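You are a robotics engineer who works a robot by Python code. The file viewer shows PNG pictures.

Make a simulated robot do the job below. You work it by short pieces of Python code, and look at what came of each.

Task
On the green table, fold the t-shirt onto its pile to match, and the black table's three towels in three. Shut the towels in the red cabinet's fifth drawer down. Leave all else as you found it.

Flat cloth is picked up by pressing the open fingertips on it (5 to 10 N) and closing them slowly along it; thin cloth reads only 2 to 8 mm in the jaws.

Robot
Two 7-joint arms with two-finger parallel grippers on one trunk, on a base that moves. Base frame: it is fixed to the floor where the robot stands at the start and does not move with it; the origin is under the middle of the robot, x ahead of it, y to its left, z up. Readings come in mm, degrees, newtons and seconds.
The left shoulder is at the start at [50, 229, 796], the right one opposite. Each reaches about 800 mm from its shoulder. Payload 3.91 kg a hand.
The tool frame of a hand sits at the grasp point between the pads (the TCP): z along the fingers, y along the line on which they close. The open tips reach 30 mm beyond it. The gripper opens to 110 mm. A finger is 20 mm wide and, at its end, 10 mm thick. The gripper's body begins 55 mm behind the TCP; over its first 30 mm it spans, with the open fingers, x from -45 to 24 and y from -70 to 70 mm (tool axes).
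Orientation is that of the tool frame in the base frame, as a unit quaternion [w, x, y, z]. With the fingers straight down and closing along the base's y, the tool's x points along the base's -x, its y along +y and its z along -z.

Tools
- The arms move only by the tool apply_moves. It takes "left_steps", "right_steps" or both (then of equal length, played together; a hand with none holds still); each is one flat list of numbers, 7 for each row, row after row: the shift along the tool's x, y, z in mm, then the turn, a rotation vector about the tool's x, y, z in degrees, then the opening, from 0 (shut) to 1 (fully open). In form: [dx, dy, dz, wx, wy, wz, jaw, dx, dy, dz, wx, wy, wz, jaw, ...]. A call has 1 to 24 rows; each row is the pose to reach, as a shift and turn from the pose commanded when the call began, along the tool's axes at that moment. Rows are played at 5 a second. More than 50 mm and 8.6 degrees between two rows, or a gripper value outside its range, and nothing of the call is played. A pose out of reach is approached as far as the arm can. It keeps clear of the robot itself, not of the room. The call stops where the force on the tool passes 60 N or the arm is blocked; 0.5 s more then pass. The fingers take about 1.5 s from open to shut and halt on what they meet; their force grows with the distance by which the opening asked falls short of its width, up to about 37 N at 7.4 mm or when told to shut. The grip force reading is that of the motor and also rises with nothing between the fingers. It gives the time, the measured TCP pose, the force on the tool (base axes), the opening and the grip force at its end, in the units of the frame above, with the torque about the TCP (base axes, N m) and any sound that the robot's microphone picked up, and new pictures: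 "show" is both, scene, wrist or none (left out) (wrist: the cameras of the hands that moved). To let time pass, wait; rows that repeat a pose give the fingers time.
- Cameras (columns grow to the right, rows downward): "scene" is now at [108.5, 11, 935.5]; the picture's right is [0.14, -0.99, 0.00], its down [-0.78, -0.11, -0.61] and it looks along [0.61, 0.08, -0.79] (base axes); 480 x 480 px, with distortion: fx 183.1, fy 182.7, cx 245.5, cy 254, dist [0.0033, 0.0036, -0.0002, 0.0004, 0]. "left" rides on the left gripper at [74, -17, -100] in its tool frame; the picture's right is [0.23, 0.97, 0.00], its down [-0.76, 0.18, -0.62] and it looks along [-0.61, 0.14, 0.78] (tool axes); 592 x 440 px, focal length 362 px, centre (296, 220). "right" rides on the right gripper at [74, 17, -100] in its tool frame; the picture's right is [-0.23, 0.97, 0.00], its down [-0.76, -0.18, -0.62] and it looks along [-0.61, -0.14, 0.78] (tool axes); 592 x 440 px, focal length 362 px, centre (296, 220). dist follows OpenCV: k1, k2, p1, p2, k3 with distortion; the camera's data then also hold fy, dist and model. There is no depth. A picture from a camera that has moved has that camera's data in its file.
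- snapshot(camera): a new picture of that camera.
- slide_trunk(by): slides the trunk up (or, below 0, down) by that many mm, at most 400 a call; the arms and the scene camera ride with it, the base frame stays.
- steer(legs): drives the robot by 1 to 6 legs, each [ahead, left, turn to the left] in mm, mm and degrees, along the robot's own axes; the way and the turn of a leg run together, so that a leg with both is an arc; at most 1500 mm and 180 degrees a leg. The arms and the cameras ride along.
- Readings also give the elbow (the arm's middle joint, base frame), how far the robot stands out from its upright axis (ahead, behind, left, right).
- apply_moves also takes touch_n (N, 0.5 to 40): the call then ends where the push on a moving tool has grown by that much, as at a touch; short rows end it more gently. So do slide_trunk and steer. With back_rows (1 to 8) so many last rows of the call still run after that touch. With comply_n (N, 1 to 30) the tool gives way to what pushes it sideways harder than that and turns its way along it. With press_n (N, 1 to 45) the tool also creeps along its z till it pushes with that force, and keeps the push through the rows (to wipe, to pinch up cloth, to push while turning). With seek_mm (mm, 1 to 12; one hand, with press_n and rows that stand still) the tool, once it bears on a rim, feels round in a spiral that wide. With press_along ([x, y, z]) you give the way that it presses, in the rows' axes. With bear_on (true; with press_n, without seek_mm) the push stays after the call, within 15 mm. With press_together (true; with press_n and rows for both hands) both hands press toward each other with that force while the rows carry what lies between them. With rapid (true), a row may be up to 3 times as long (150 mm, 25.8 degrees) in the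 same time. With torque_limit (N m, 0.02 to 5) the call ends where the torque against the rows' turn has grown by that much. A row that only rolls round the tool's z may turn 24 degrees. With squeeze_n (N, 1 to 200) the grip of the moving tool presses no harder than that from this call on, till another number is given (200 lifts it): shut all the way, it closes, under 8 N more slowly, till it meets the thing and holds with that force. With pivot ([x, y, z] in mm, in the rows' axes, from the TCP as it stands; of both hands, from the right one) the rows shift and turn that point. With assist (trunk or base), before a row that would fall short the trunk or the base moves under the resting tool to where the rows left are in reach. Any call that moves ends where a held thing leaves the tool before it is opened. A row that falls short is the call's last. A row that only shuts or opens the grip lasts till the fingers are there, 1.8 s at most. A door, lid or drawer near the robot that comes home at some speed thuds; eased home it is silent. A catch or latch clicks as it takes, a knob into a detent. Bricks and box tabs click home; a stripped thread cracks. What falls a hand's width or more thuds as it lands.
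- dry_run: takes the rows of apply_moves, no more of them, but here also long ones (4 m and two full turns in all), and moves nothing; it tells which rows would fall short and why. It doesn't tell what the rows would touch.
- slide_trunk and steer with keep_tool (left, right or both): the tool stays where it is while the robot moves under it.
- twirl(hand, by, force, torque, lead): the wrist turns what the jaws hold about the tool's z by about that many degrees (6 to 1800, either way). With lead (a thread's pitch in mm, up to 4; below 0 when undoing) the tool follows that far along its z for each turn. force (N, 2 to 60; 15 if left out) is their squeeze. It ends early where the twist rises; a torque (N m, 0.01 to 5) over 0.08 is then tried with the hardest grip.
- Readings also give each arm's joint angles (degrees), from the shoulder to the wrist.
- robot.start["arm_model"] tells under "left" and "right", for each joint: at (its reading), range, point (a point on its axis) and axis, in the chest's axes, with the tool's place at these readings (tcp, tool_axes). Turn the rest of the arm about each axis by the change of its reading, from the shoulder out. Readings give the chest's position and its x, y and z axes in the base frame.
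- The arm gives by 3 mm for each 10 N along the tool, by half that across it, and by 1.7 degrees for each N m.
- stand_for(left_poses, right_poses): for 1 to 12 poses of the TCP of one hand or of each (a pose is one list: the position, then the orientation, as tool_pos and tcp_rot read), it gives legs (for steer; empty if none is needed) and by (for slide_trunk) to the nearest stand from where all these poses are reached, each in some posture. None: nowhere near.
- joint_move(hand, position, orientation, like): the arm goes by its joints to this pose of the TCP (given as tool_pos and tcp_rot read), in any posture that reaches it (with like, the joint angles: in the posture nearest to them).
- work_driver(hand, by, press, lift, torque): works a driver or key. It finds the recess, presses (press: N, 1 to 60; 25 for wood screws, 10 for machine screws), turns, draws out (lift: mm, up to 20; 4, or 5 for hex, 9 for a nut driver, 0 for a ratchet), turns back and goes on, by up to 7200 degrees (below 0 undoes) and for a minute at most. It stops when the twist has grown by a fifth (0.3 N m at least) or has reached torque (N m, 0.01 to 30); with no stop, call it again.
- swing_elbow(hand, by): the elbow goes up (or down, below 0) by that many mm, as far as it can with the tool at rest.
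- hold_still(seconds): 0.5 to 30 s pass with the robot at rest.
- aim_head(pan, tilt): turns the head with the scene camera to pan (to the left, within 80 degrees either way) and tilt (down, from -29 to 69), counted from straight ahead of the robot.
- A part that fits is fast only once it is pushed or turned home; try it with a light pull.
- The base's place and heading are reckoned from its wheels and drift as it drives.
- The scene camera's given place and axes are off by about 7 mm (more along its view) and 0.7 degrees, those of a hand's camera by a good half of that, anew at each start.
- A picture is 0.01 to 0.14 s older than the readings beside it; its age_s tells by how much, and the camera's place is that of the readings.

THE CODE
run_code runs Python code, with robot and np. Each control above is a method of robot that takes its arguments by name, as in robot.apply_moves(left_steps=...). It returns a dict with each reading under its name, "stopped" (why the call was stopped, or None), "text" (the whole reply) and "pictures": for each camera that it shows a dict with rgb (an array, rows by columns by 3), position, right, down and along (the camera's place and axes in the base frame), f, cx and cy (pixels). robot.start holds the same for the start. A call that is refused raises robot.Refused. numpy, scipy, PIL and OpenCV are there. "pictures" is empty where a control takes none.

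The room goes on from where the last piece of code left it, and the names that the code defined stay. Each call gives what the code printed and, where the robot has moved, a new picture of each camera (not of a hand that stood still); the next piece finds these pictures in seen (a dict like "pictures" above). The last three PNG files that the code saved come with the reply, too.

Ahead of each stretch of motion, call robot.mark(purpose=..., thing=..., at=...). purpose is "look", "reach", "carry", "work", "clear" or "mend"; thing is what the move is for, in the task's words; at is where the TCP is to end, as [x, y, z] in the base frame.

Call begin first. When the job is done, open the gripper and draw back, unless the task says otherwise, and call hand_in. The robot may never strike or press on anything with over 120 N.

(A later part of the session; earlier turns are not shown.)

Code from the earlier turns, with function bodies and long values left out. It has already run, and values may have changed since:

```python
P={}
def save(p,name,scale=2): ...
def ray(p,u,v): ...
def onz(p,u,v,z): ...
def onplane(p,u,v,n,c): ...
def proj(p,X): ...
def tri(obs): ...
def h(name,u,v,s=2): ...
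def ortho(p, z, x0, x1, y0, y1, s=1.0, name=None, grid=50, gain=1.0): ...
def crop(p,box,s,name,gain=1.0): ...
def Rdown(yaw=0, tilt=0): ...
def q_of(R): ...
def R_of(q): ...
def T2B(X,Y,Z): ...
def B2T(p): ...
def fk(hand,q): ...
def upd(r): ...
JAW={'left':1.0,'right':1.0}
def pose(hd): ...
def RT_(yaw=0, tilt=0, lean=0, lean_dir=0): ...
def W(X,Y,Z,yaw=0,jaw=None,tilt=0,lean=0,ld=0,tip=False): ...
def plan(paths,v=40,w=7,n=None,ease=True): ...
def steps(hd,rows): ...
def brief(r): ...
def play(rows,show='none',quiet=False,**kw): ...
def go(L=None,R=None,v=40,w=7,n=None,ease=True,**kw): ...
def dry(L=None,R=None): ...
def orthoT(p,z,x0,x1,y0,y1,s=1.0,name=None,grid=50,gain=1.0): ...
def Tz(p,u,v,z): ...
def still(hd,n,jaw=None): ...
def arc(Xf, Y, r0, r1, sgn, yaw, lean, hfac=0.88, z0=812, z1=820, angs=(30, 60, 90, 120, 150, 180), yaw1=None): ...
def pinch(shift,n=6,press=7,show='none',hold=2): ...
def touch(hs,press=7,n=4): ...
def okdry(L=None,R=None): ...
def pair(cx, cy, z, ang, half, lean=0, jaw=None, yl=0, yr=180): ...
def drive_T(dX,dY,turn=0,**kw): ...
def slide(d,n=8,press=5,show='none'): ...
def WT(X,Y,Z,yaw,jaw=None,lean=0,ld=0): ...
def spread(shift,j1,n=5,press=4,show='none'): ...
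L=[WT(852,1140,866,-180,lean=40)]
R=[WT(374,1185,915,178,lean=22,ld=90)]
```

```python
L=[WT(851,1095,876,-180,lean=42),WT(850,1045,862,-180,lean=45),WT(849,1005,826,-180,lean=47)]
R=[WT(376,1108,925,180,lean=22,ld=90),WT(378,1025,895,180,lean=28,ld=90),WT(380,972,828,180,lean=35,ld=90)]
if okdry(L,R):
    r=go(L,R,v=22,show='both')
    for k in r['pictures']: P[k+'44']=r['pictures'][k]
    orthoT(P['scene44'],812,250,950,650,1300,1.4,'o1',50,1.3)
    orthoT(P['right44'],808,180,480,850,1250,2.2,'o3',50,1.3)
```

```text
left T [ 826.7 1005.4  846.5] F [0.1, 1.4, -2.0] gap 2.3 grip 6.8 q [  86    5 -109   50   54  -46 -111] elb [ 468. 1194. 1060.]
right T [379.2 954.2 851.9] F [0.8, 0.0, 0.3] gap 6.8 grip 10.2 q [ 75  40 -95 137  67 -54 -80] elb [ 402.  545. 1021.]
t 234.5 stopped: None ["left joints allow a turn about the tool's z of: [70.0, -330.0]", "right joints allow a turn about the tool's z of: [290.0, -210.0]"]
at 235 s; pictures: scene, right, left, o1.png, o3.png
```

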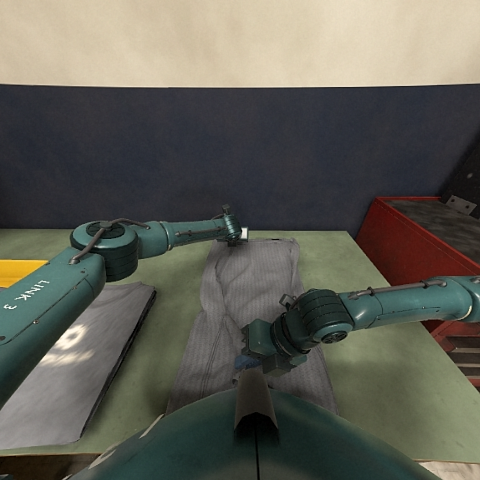

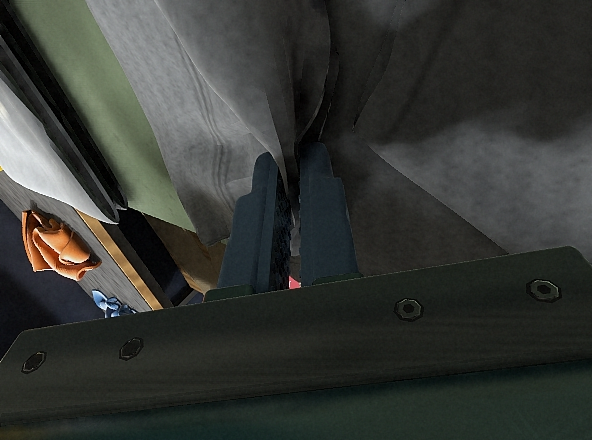

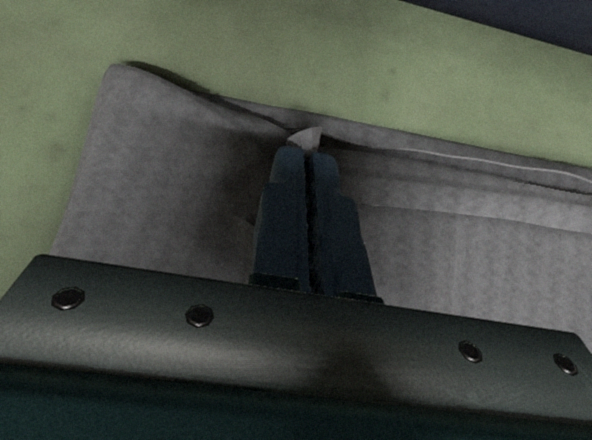

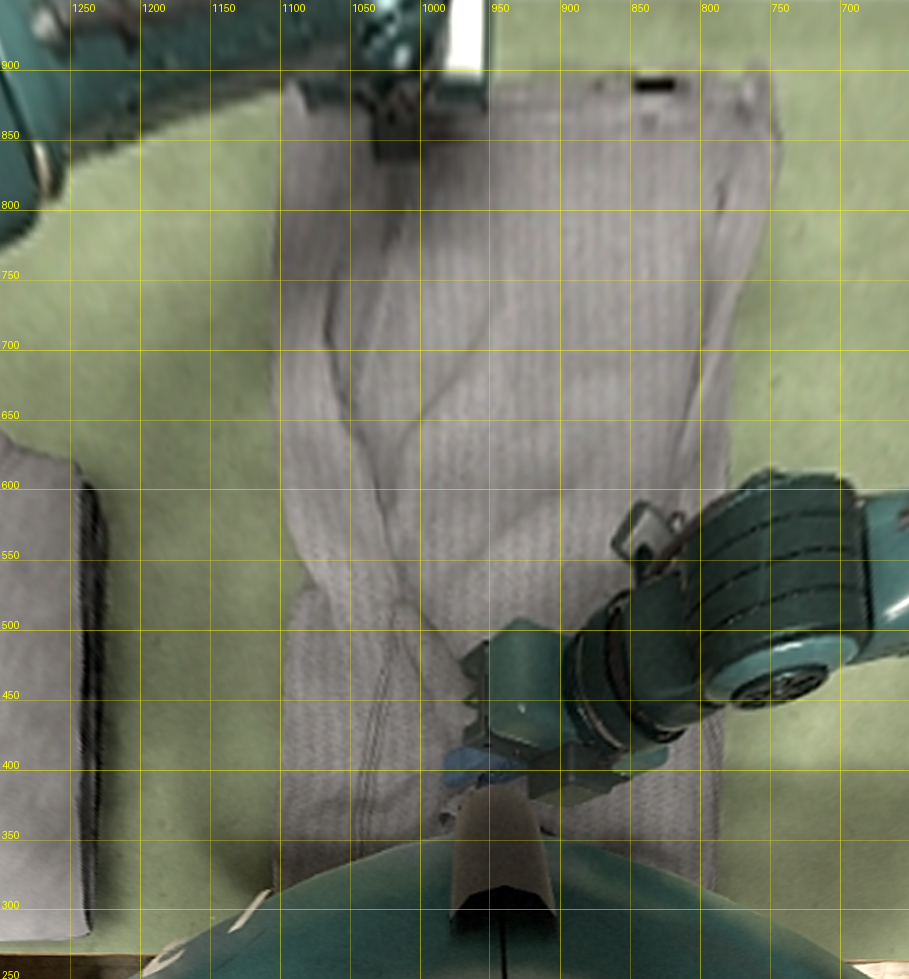

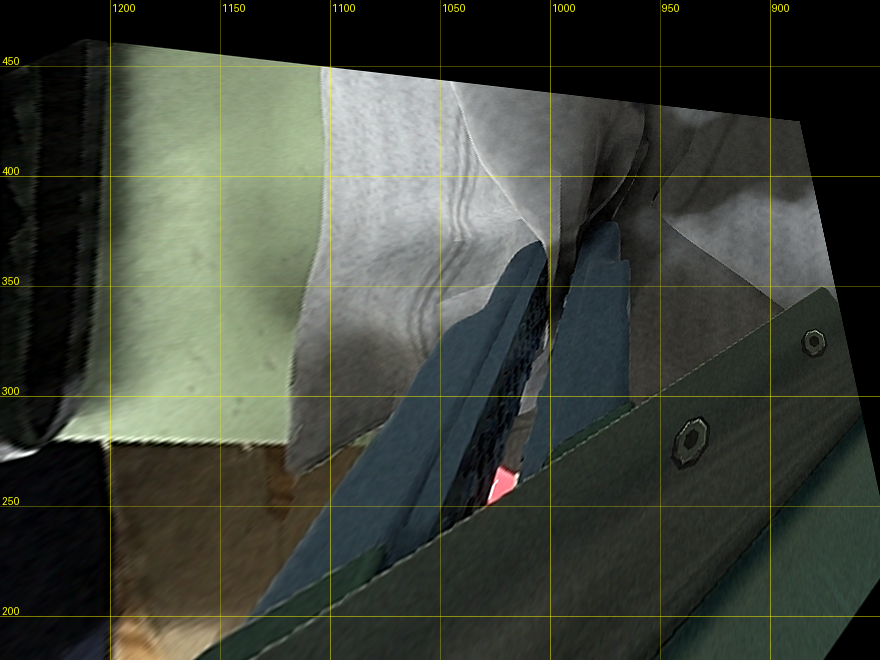

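```python
L=[WT(849,1003,824,-180,0.2,lean=47),WT(849,975,822,-180,0.2,lean=49),WT(820,990,890,-180,0.33,lean=42)]
R=[WT(380,970,830,180,0.3,lean=35,ld=90),WT(380,915,826,180,0.33,lean=20,ld=90),WT(400,880,900,180,0.33,lean=5,ld=90)]
if okdry(L,R):
    r=go(L,R,v=20)
    L=[WT(680,1050,950,-180,lean=20),WT(470,1020,950,-150),WT(385,900,930,-110),WT(375,805,900,-90)]
    R=[WT(560,790,940,180,lean=10),WT(740,770,930,180,lean=30),WT(820,770,900,180,lean=37),WT(845,775,875,180,lean=38)]
    if okdry(L,R):
        r=go(L,R,show='both')
        for k in r['pictures']: P[k+'45']=r['pictures'][k]
        orthoT(P['scene45'],812,250,950,650,1300,1.4,'o1',50,1.3)
        orthoT(P['left45'],806,200,520,620,900,2.4,'o2',50,1.4)
        orthoT(P['right45'],806,740,980,650,950,2.6,'o3',50,1.3)
```

```text
left T [799.3 990.1 912.8] F [0.0, 1.5, -1.5] gap 35.7 grip 0.1 q [  93    7 -103   59   62  -57 -115] elb [ 468. 1208. 1099.]
right T [400.6 878.4 930.2] F [0.3, -0.1, 0.1] gap 34.6 grip 0.0 q [ 98  36 -90 134  97 -84 -82] elb [ 419.  562. 1121.]
t 237.4 stopped: None ["left joints allow a turn about the tool's z of: [60.0, -330.0]", "right joints allow a turn about the tool's z of: [300.0, -90.0]"]
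left T [374.8 805.1 928.3] F [-0.1, 0.2, 0.1] gap 35.7 grip 0.1 q [111 -15 -99  96 110 -75  16] elb [ 434. 1090. 1191.]
right T [826.4 775.1 898.1] F [0.1, 0.0, 0.4] gap 34.6 grip 0.1 q [  88   24  -93   58   66  -55 -138] elb [ 452.  623. 1073.]
t 241.9 stopped: None ["left joints allow a turn about the tool's z of: [190.0, -140.0]", "right joints allow a turn about the tool's z of: [330.0, -30.0]"]
at 242 s; pictures: scene, right, left, o1.png, o2.png, o3.png
```

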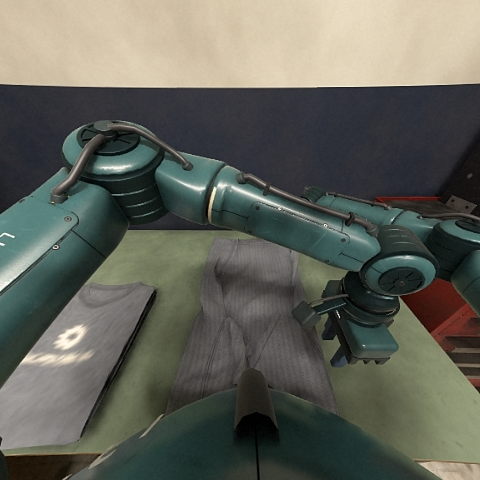

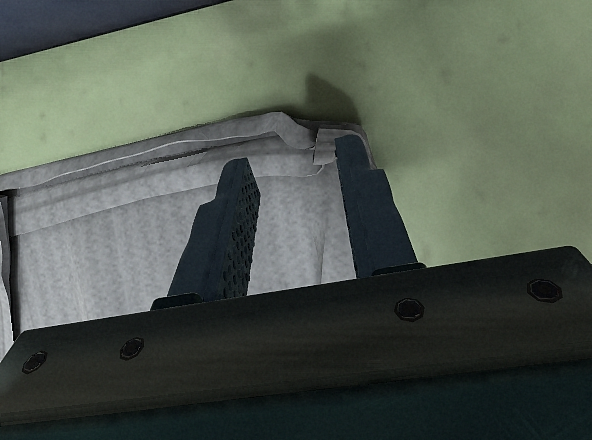

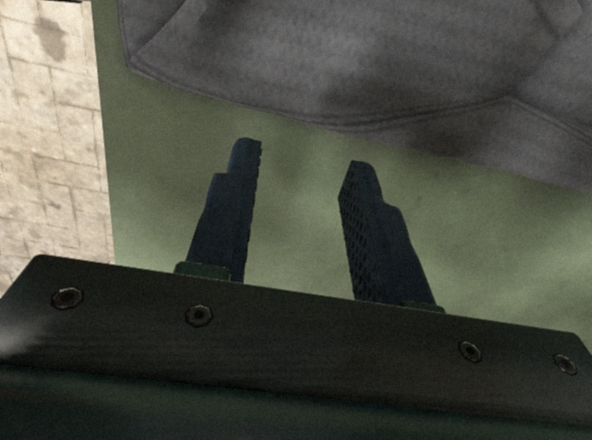

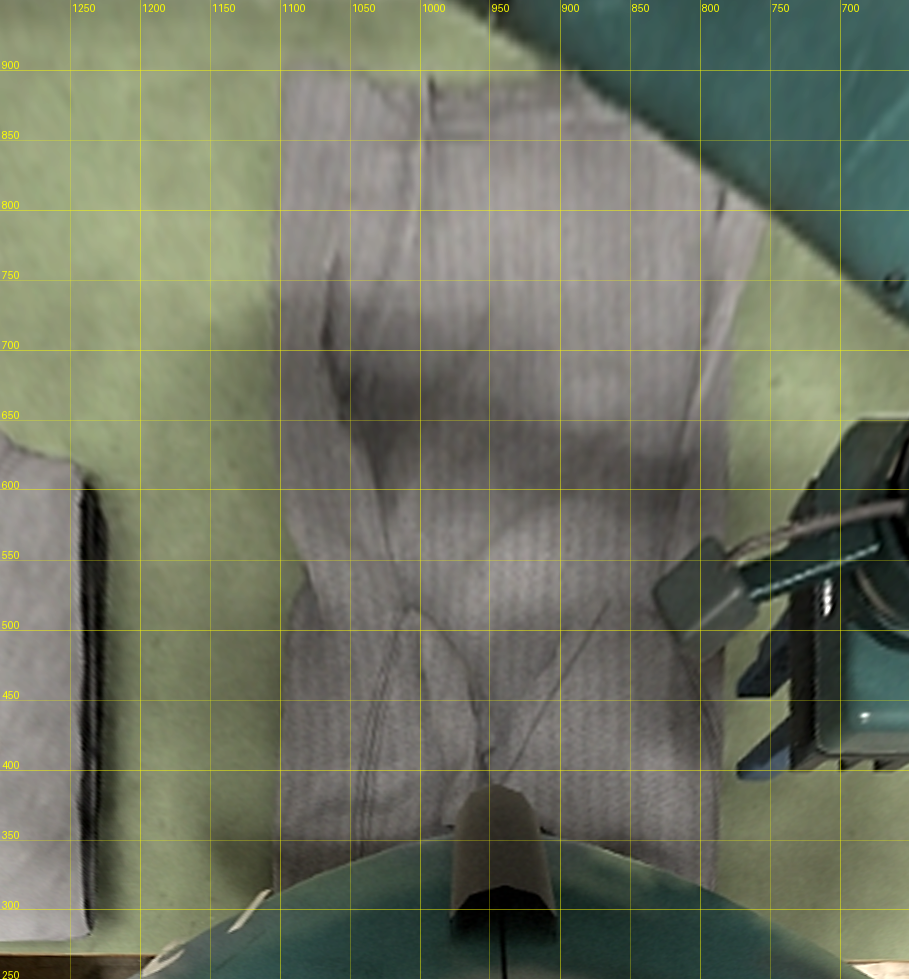

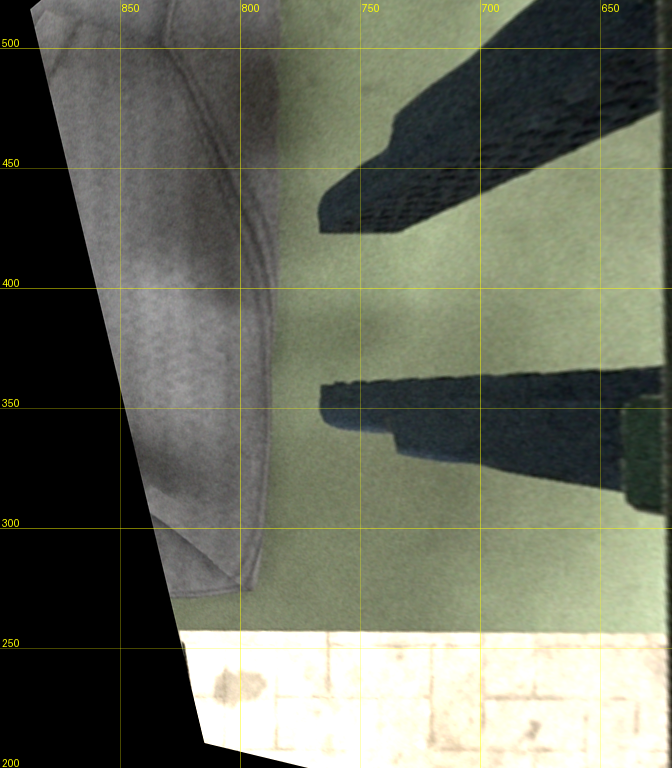

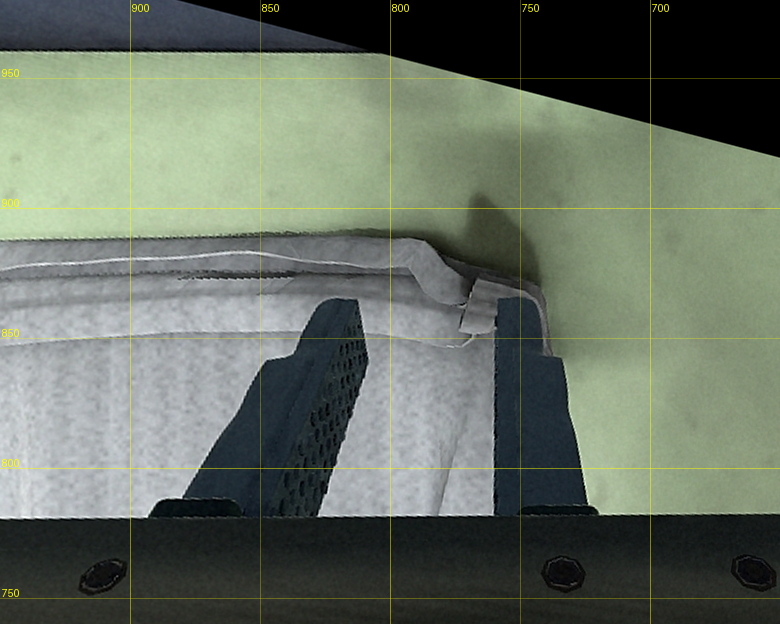

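```python
robot.mark(purpose='mend',thing='refold the right side of the t-shirt',at=list(T2B(345,885,850)))
L=[WT(345,802,807,-90,0.31)];R=[WT(838,763,810,180,0.33,lean=38)]
if okdry(L,R):
    r=go(L,R,v=25)
    r=touch(['left','right'],press=7,n=6)
    r=pinch({'left':(6,0),'right':(0,10)},press=7,n=5,hold=3)
```

```text
left T [345.  801.9 837.2] F [0.0, 0.1, 0.5] gap 32.7 grip 0.2 q [ 103  -20 -108   98  100  -66   24] elb [ 438. 1064. 1144.]
right T [819.5 762.9 833. ] F [0.3, 0.1, 0.0] gap 34.6 grip 0.1 q [  82   25  -95   58   61  -49 -134] elb [ 446.  617. 1041.]
t 243.7 stopped: None ["left joints allow a turn about the tool's z of: [190.0, -150.0]", "right joints allow a turn about the tool's z of: [330.0, -40.0]"]
left T [344.5 801.8 832.9] F [0.9, 1.3, 7.4] gap 32.7 grip 0.4 q [ 103  -20 -109   98   99  -66   24] elb [ 438. 1062. 1142.]
right T [825.2 763.9 829.3] F [-1.2, -0.4, 5.7] gap 34.6 grip 0.6 q [  81   24  -95   55   61  -48 -135] elb [ 449.  624. 1038.]
t 245.1 stopped: None ["left joints allow a turn about the tool's z of: [190.0, -150.0]", "right joints allow a turn about the tool's z of: [340.0, -40.0]"]
left T [349.4 801.5 832.8] F [-1.3, -0.4, 7.3] gap 2.7 grip 4.1 q [ 102  -20 -109   97  100  -66   22] elb [ 439. 1064. 1140.]
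right T [827.1 771.8 829.1] F [-1.2, -2.0, 8.4] gap 3.8 grip 9.8 q [  81   22  -94   54   61  -48 -135] elb [ 451.  632. 1037.]
t 246.9 stopped: None ["left joints allow a turn about the tool's z of: [190.0, -150.0]", "right joints allow a turn about the tool's z of: [330.0, -40.0]"]
at 247 s; pictures: scene, right, left
```

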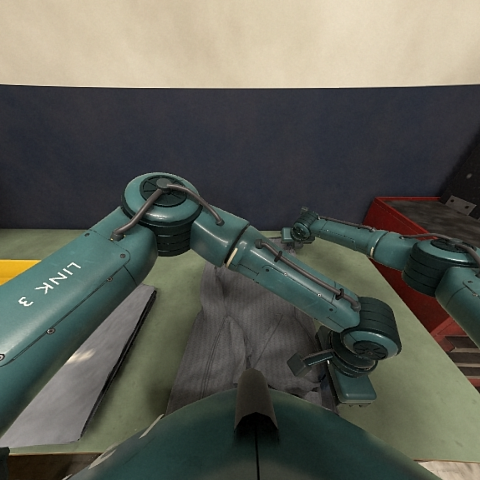

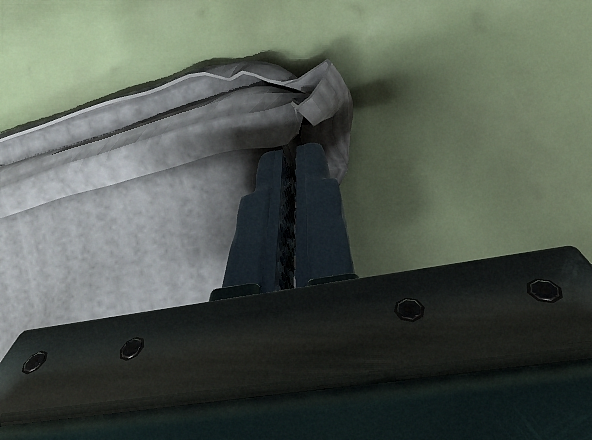

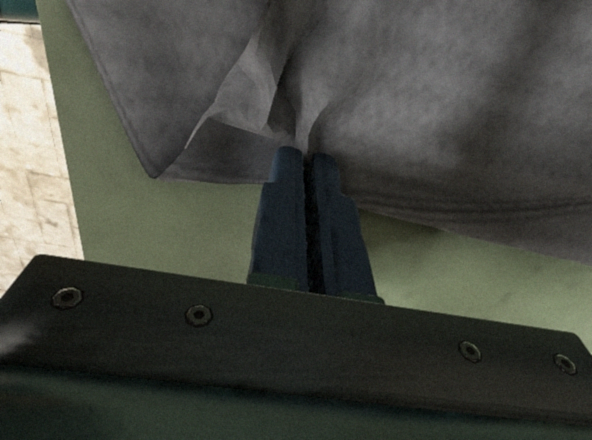

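```python
L=[WT(347,812,828,-90,lean=5,ld=-90),WT(343,845,845,-90,lean=20,ld=-90),WT(341,872,838,-90,lean=33,ld=-90),WT(341,886,820,-90,lean=42,ld=-90)]
R=[WT(845,790,842,180,lean=39),WT(843,845,862,180,lean=42),WT(842,890,848,180,lean=44),WT(842,908,824,180,lean=45)]
if okdry(L,R):
    r=go(L,R,v=18,w=5,show='both')
    for k in r['pictures']: P[k+'46']=r['pictures'][k]
    orthoT(P['scene46'],812,250,950,650,1300,1.4,'o1',50,1.3)
```

```text
left T [342.4 906.4 840. ] F [1.0, -0.4, -0.2] gap 2.7 grip 4.1 q [  89   25 -116  137   42  -38   43] elb [ 447. 1300. 1073.]
right T [820.5 909.3 840.6] F [-0.3, -0.3, 0.8] gap 3.8 grip 8.8 q [  81    6  -96   51   48  -52 -117] elb [ 466.  714. 1034.]
t 249.7 stopped: None ["left joints allow a turn about the tool's z of: [330.0, -200.0]", "right joints allow a turn about the tool's z of: [330.0, -60.0]"]
at 250 s; pictures: scene, right, left, o1.png
```

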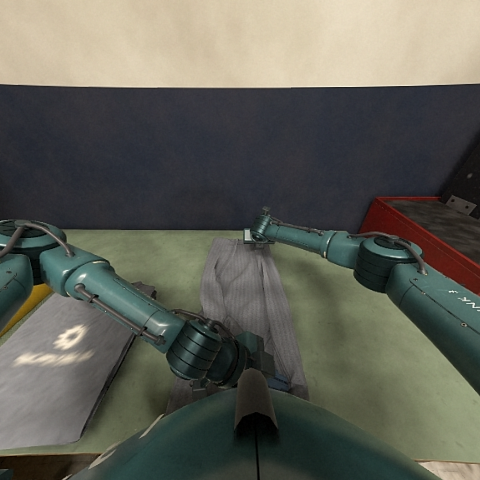

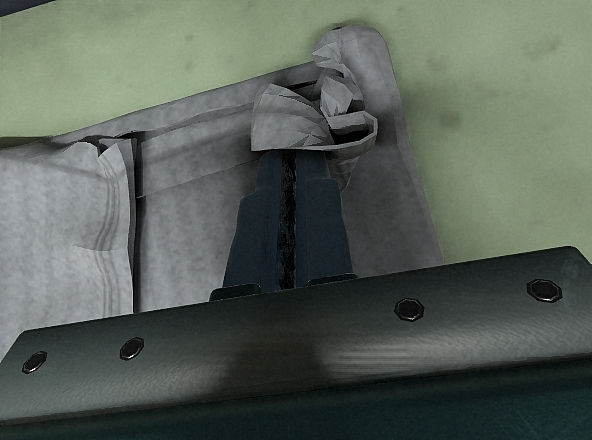

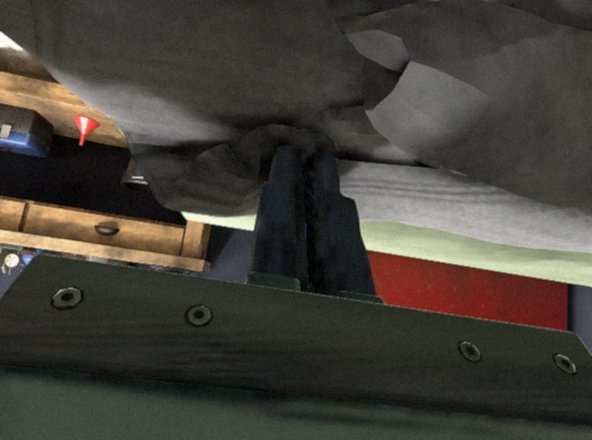

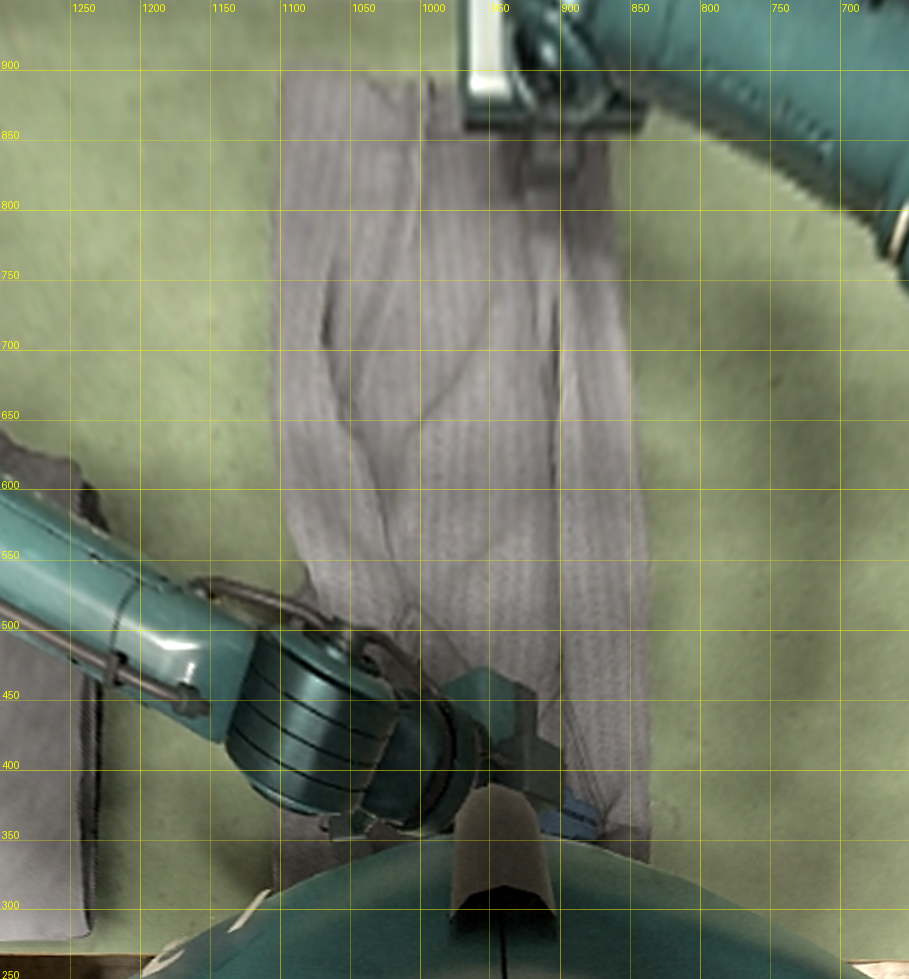

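```python
L=[WT(341,888,820,-90,0.28,lean=42,ld=-90),WT(341,935,822,-90,0.3,lean=32,ld=-90),WT(380,990,900,-100,0.33,lean=15,ld=-90)]
R=[WT(842,909,824,180,0.22,lean=45),WT(842,935,826,180,0.22,lean=46),WT(835,915,880,180,0.33,lean=42)]
if okdry(L,R):
    r=go(L,R,v=20)
    robot.mark(purpose='reach',thing='hem corners of the t-shirt',at=list(T2B(835,1070,830)))
    L=[WT(620,1050,930,-140,lean=15),WT(780,1068,900,-170,lean=35),WT(845,1072,875,-180,lean=40)]
    R=[WT(840,900,885,180,lean=41),WT(843,895,880,180,lean=40),WT(845,892,875,180,lean=40)]
    if okdry(L,R):
        r=go(L,R,show='both')
        for k in r['pictures']: P[k+'47']=r['pictures'][k]
        orthoT(P['scene47'],812,250,950,650,1300,1.4,'o1',50,1.3)
        orthoT(P['left47'],808,740,980,900,1200,2.6,'o2',50,1.5)
        orthoT(P['right47'],808,740,980,780,1080,2.6,'o3',50,1.3)
```

```text
left T [379.8 997.6 929.6] F [0.3, -0.1, -0.3] gap 35.3 grip 0.0 q [ 126   28 -116  137  106  -48   -2] elb [ 392. 1317. 1243.]
right T [814.9 914.7 902.2] F [0.1, 0.1, 0.0] gap 37.2 grip 0.1 q [  87    7  -94   54   55  -59 -121] elb [ 470.  710. 1069.]
t 253.0 stopped: None ["left joints allow a turn about the tool's z of: [170.0, -220.0]", "right joints allow a turn about the tool's z of: [330.0, -50.0]"]
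left T [ 825.6 1072.6  897.6] F [0.3, 1.3, -1.5] gap 35.3 grip 0.1 q [ 100   11 -122   56   82  -43 -124] elb [ 463. 1232. 1128.]
right T [825.7 892.7 897.8] F [0.2, 0.2, -0.1] gap 37.2 grip 0.1 q [  87    8  -93   50   59  -58 -128] elb [ 469.  705. 1067.]
t 256.7 stopped: None ["left joints allow a turn about the tool's z of: [40.0, -300.0]", "right joints allow a turn about the tool's z of: [340.0, -50.0]"]
at 257 s; pictures: scene, right, left, o1.png, o2.png, o3.png
```

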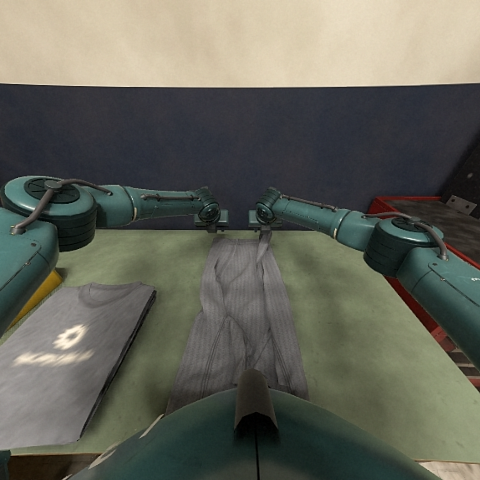

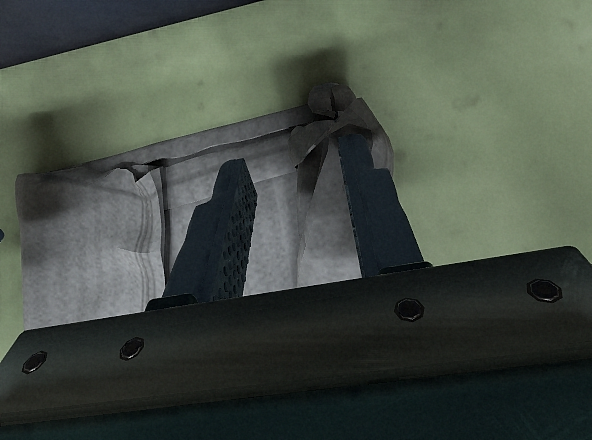

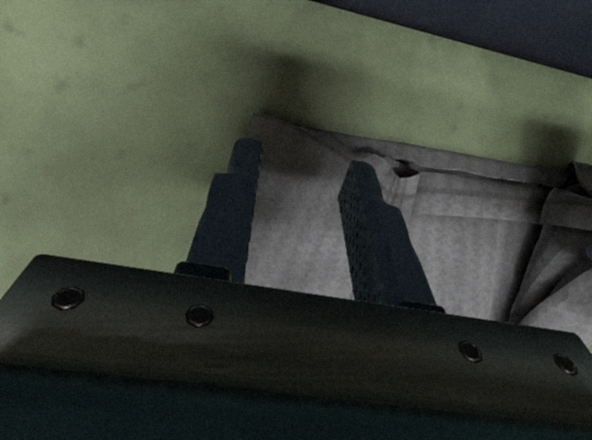

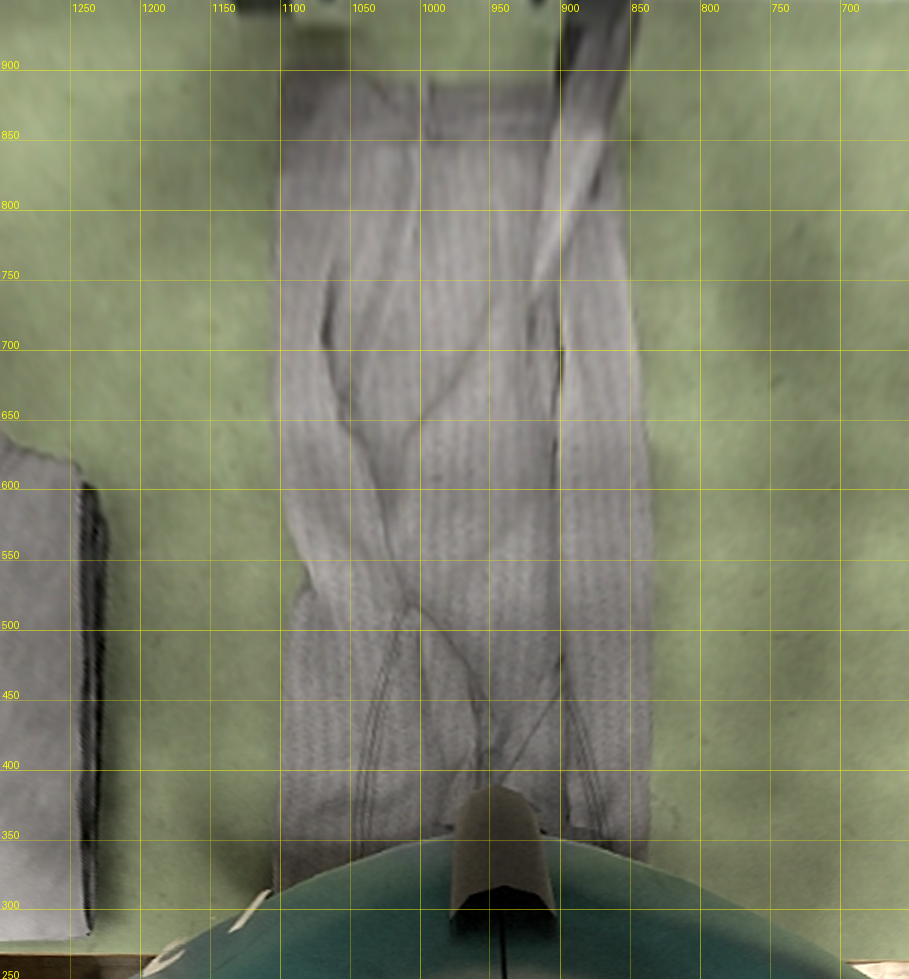

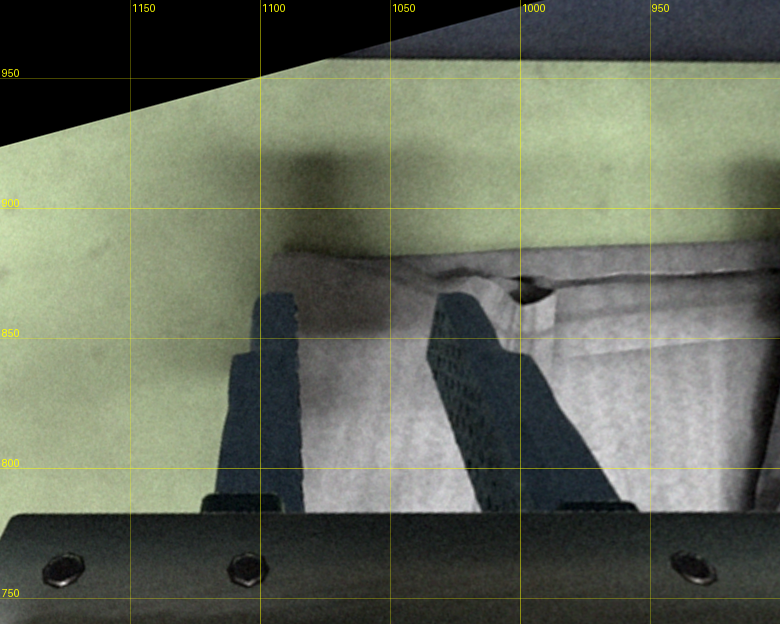

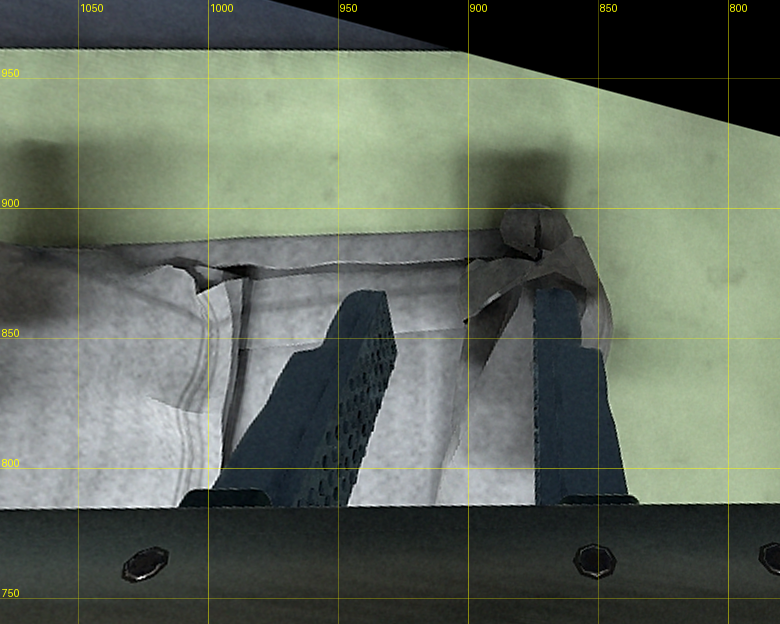

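```python
robot.mark(purpose='mend',thing='free the finger from the hem',at=list(T2B(790,895,860)))
L=[WT(855,1074,850,-180,lean=40),WT(856,1074,835,-180,lean=40),WT(856,1074,830,-180,lean=40)]
R=[WT(845,897,826,180,lean=40),WT(812,897,835,180,lean=40),WT(800,895,865,180,lean=38)]
if okdry(L,R):
    r=go(L,R,v=20,show='both')
    for k in r['pictures']: P[k+'48']=r['pictures'][k]
    orthoT(P['scene48'],812,250,950,650,1300,1.4,'o1',50,1.3)
    orthoT(P['right48'],812,720,960,780,1080,2.6,'o3',50,1.3)
```

```text
left T [ 837.5 1073.9  853.1] F [0.1, 1.3, -1.4] gap 35.3 grip 0.1 q [  94    8 -125   47   84  -39 -126] elb [ 468. 1212. 1098.]
right T [781.  894.7 888.7] F [0.4, 0.1, 0.2] gap 37.2 grip 0.1 q [  87   14  -94   66   56  -63 -118] elb [ 465.  672. 1067.]
t 258.7 stopped: None ["left joints allow a turn about the tool's z of: [40.0, -300.0]", "right joints allow a turn about the tool's z of: [340.0, -60.0]"]
at 259 s; pictures: scene, right, left, o1.png, o3.png
```

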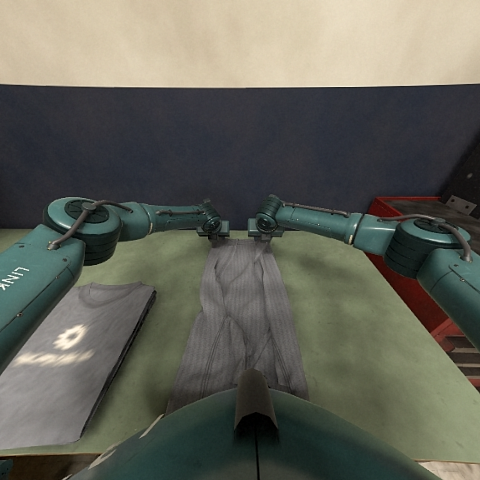

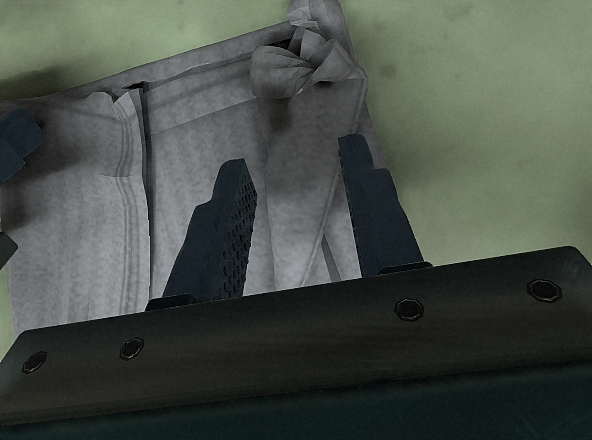

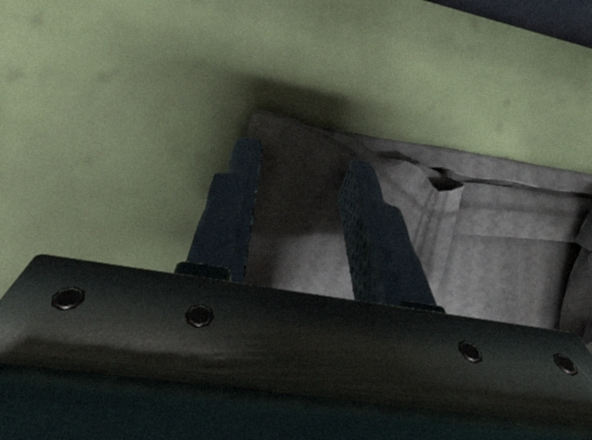

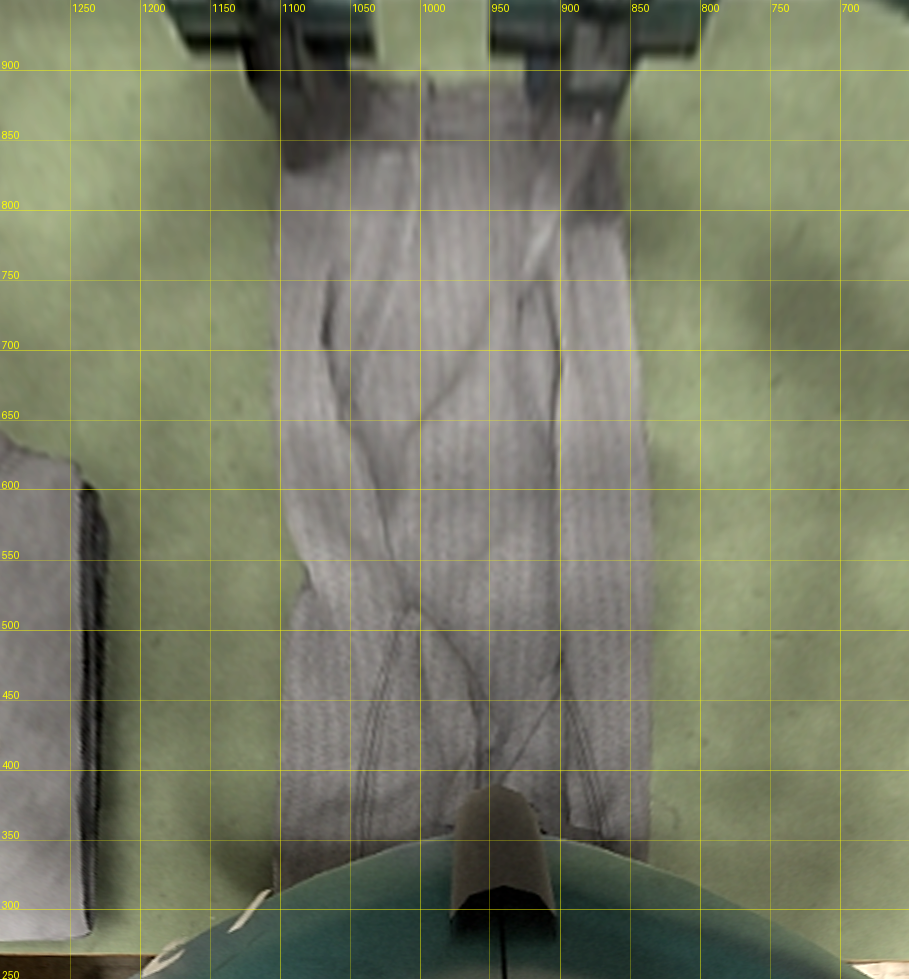

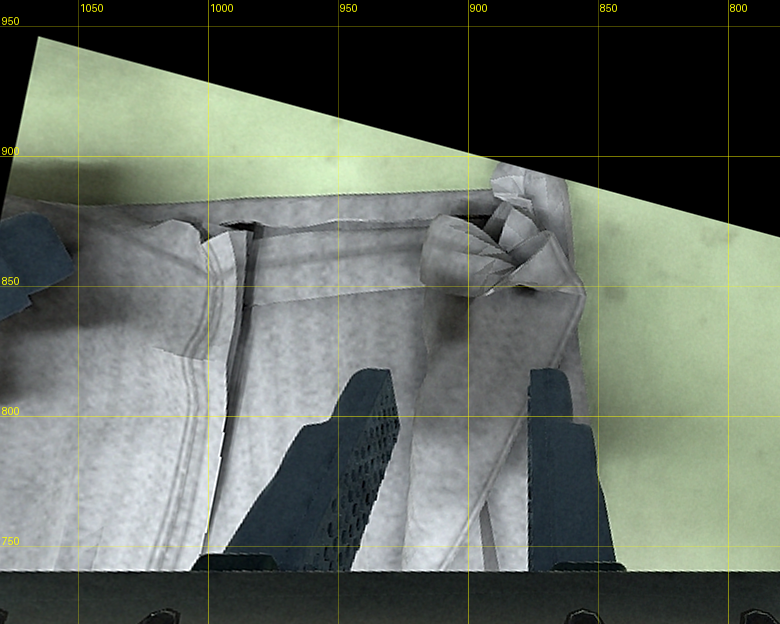

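```python
robot.mark(purpose='work',thing='fold the t-shirt in half',at=list(T2B(265,1072,835)))
L=[WT(855,1073,826,-180,0.36,lean=42),WT(856,1073,813,-180,lean=42)]
R=[WT(846,886,856,180,0.44,lean=42),WT(858,886,816,180,lean=42)]
if okdry(L,R):
    r=go(L,R,v=25)
    r=touch(['left','right'],press=7,n=6)
    rows={}
    for hd in('left','right'):
        p,R0=pose(hd); rows[hd]=[(p,R0,j) for j in list(np.linspace(JAW[hd],0.14,5)[1:])+[0,0,0]]
    r=play(rows,press_n=7)
```

```text
left T [ 835.4 1072.3  835.7] F [0.2, 1.4, -1.2] gap 38.4 grip 0.0 q [  92    8 -124   49   76  -37 -119] elb [ 468. 1216. 1086.]
right T [838.4 886.  837.7] F [0.2, 0.2, 0.4] gap 47.1 grip 0.5 q [  80    5  -94   42   54  -50 -128] elb [ 466.  722. 1033.]
t 260.3 stopped: None ["left joints allow a turn about the tool's z of: [50.0, -350.0]", "right joints allow a turn about the tool's z of: [340.0, -50.0]"]
left T [ 842.2 1072.6  831.2] F [-1.3, 1.9, 3.2] gap 38.4 grip 0.1 q [  90    7 -123   45   77  -37 -123] elb [ 468. 1209. 1076.]
right T [844.2 886.6 833. ] F [-0.8, -0.2, 3.5] gap 47.1 grip 0.1 q [  80    3  -93   37   55  -48 -130] elb [ 465.  733. 1029.]
t 261.9 stopped: None ["left joints allow a turn about the tool's z of: [50.0, -310.0]", "right joints allow a turn about the tool's z of: [330.0, -40.0]"]
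left T [ 845.6 1071.6  830.7] F [-2.2, -0.2, 7.2] gap 6.5 grip 7.3 q [  89    6 -122   42   78  -36 -125] elb [ 468. 1204. 1071.]
right T [848.3 886.2 832.9] F [-1.0, 0.7, 8.5] gap 8.4 grip 34.9 q [  79    2  -92   35   56  -47 -132] elb [ 465.  740. 1027.]
t 269.2 stopped: None ["left joints allow a turn about the tool's z of: [40.0, -310.0]", "right joints allow a turn about the tool's z of: [320.0, -40.0]"]
at 269 s; pictures: scene, right, left
```

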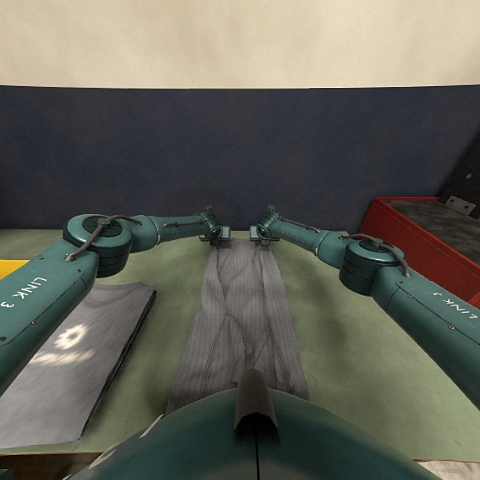

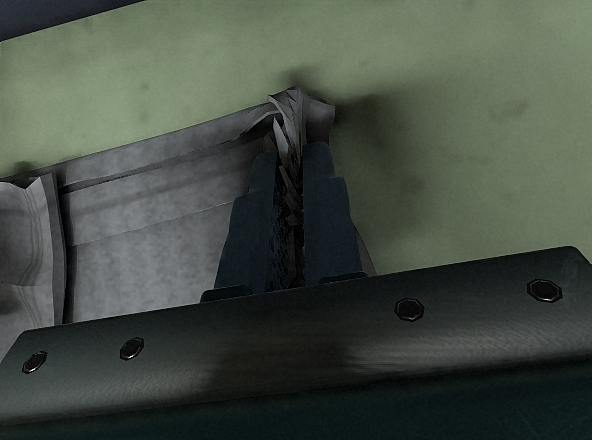

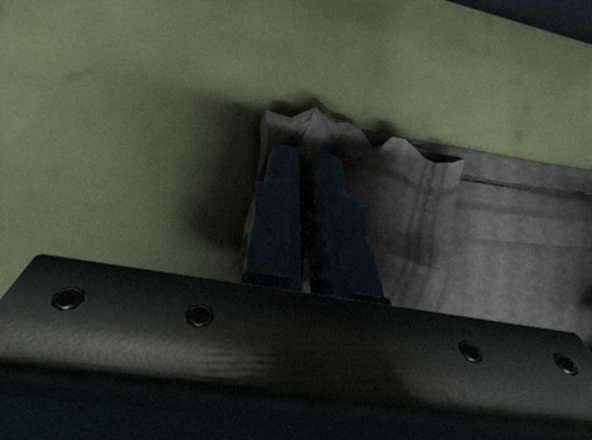

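```python
L=[WT(835,1072,890,-180,lean=42),WT(765,1074,995,-180,lean=45)]
R=[WT(837,886,890,180,lean=42),WT(767,880,995,180,lean=45)]
r=go(L,R,v=28)
r=drive_T(-365,15)
P['scene49']=r['pictures']['scene']
orthoT(P['scene49'],812,150,750,650,1300,1.4,'o1',50,1.3)
save(P['scene49'],'c1')
```

```text
left T [ 746.1 1073.9 1009.9] F [0.2, 0.8, -2.1] gap 6.1 grip 6.5 q [ 118   24 -120   86   74  -53 -108] elb [ 420. 1295. 1213.]
right T [ 747.3  881.1 1010.6] F [0.4, 0.9, -0.4] gap 8.4 grip 33.7 q [  97   22  -89   83   57  -74 -115] elb [ 452.  630. 1121.]
t 272.2 stopped: None ["left joints allow a turn about the tool's z of: [60.0, -350.0]", "right joints allow a turn about the tool's z of: [340.0, -60.0]"]
left T [ 384.  1086.2 1009.1] F [0.2, 0.4, -2.3] gap 6.1 grip 6.5 q [ 118   24 -120   87   74  -53 -107] elb [  58. 1308. 1213.]
right T [ 385.   892.7 1010. ] F [0.6, 1.0, -0.3] gap 8.4 grip 34.3 q [  97   22  -89   83   57  -74 -115] elb [  89.  644. 1121.]
t 274.8 stopped: None []
base T [-253.   970.1 1084.1] heading T 0.20000000000000018 [670.0, 300.0, 410.0, 390.0]
at 275 s; pictures: scene, right, left, o1.png, c1.png
```

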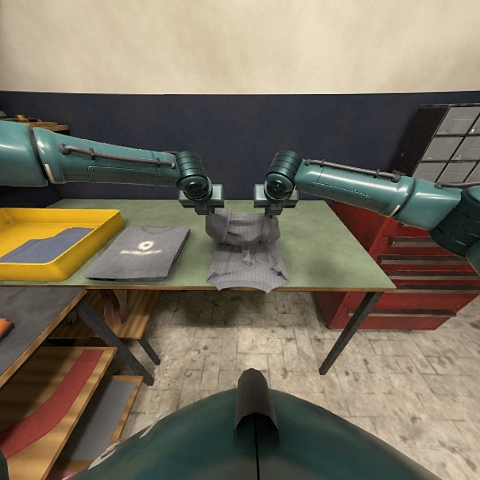

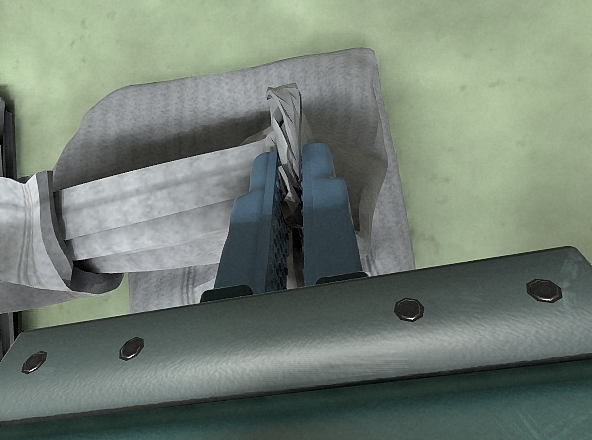

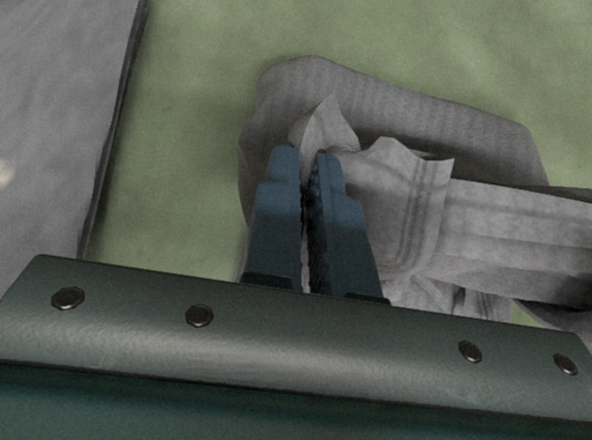

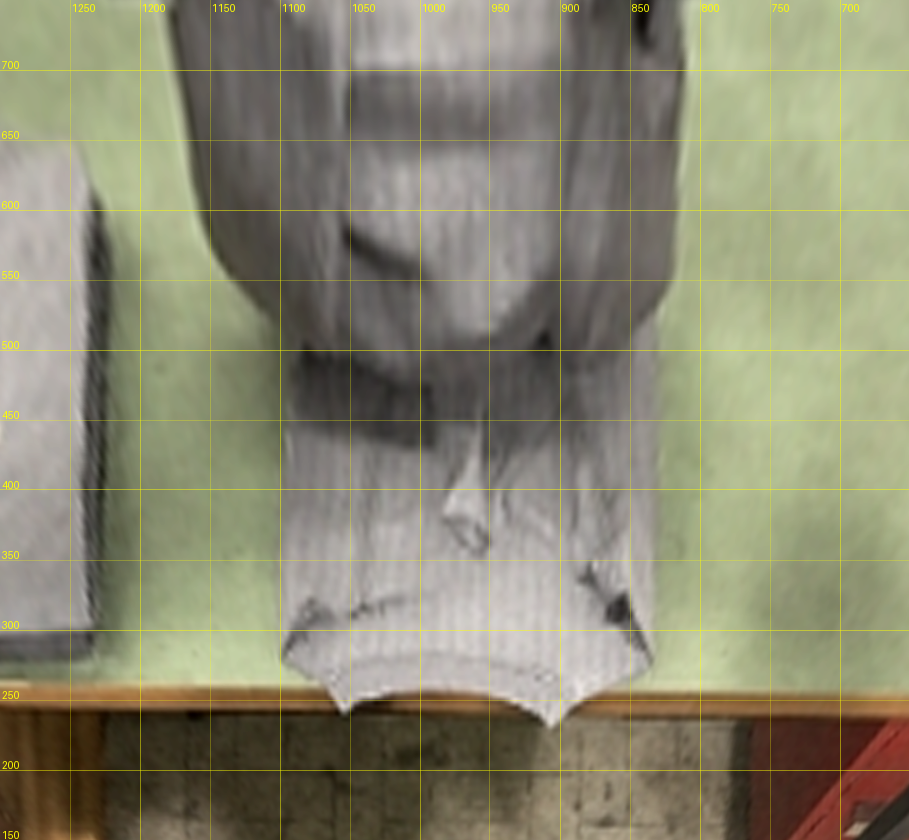

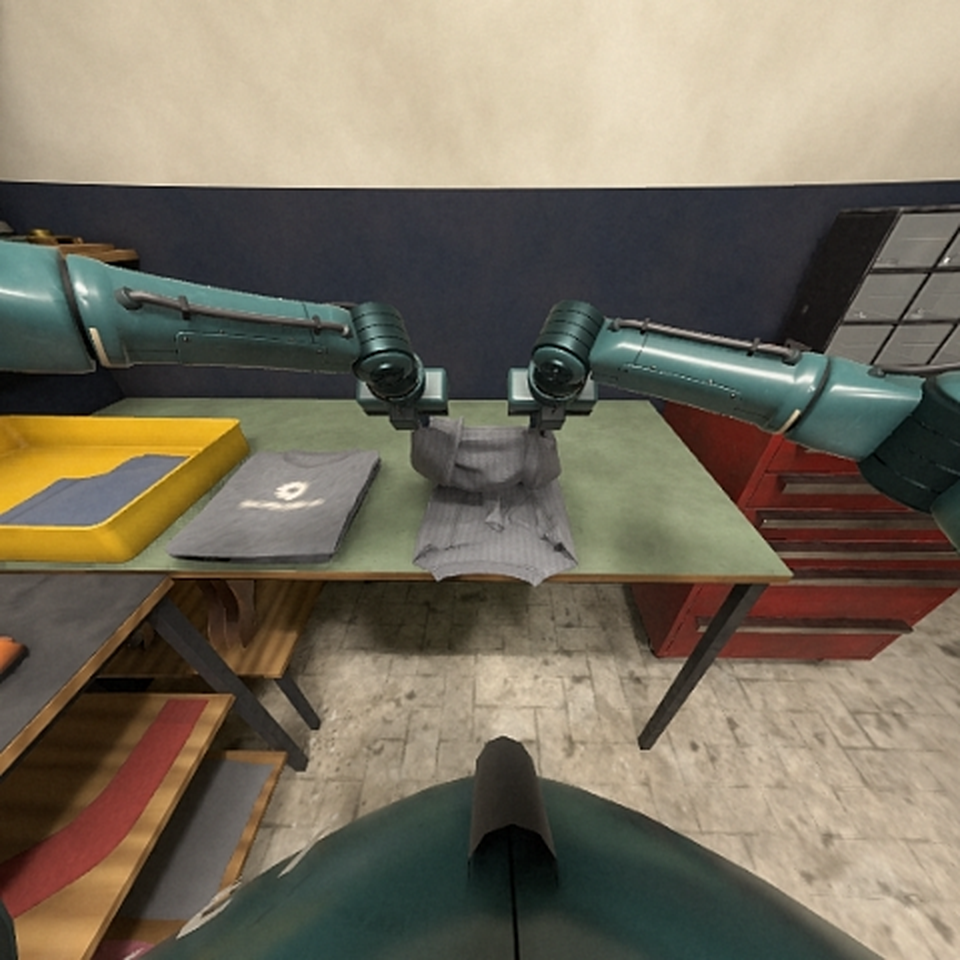

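```python
L=[WT(335,1078,925,-180,lean=62),WT(292,1073,832,-180,lean=85)]
R=[WT(335,878,925,180,lean=62),WT(292,870,832,180,lean=85)]
if okdry(L,R):
    r=go(L,R,v=24,w=6,show='both')
    for k in r['pictures']: P[k+'50']=r['pictures'][k]
    orthoT(P['scene50'],820,150,750,650,1300,1.4,'o1',50,1.3)
```

```text
left T [ 261.2 1072.8  835.6] F [0.5, 1.9, -2.5] gap 6.1 grip 5.9 q [  80   26 -126  110  -19  -92  -56] elb [  77. 1320. 1024.]
right T [261.1 870.4 836. ] F [0.4, 1.8, 2.1] gap 8.4 grip 34.0 q [  70   30 -114  110  -26  -88  -66] elb [ 53. 600. 984.]
t 277.7 stopped: None ["left joints allow a turn about the tool's z of: [130.0, -300.0]", "right joints allow a turn about the tool's z of: [300.0, -130.0]"]
at 278 s; pictures: scene, right, left, o1.png
```

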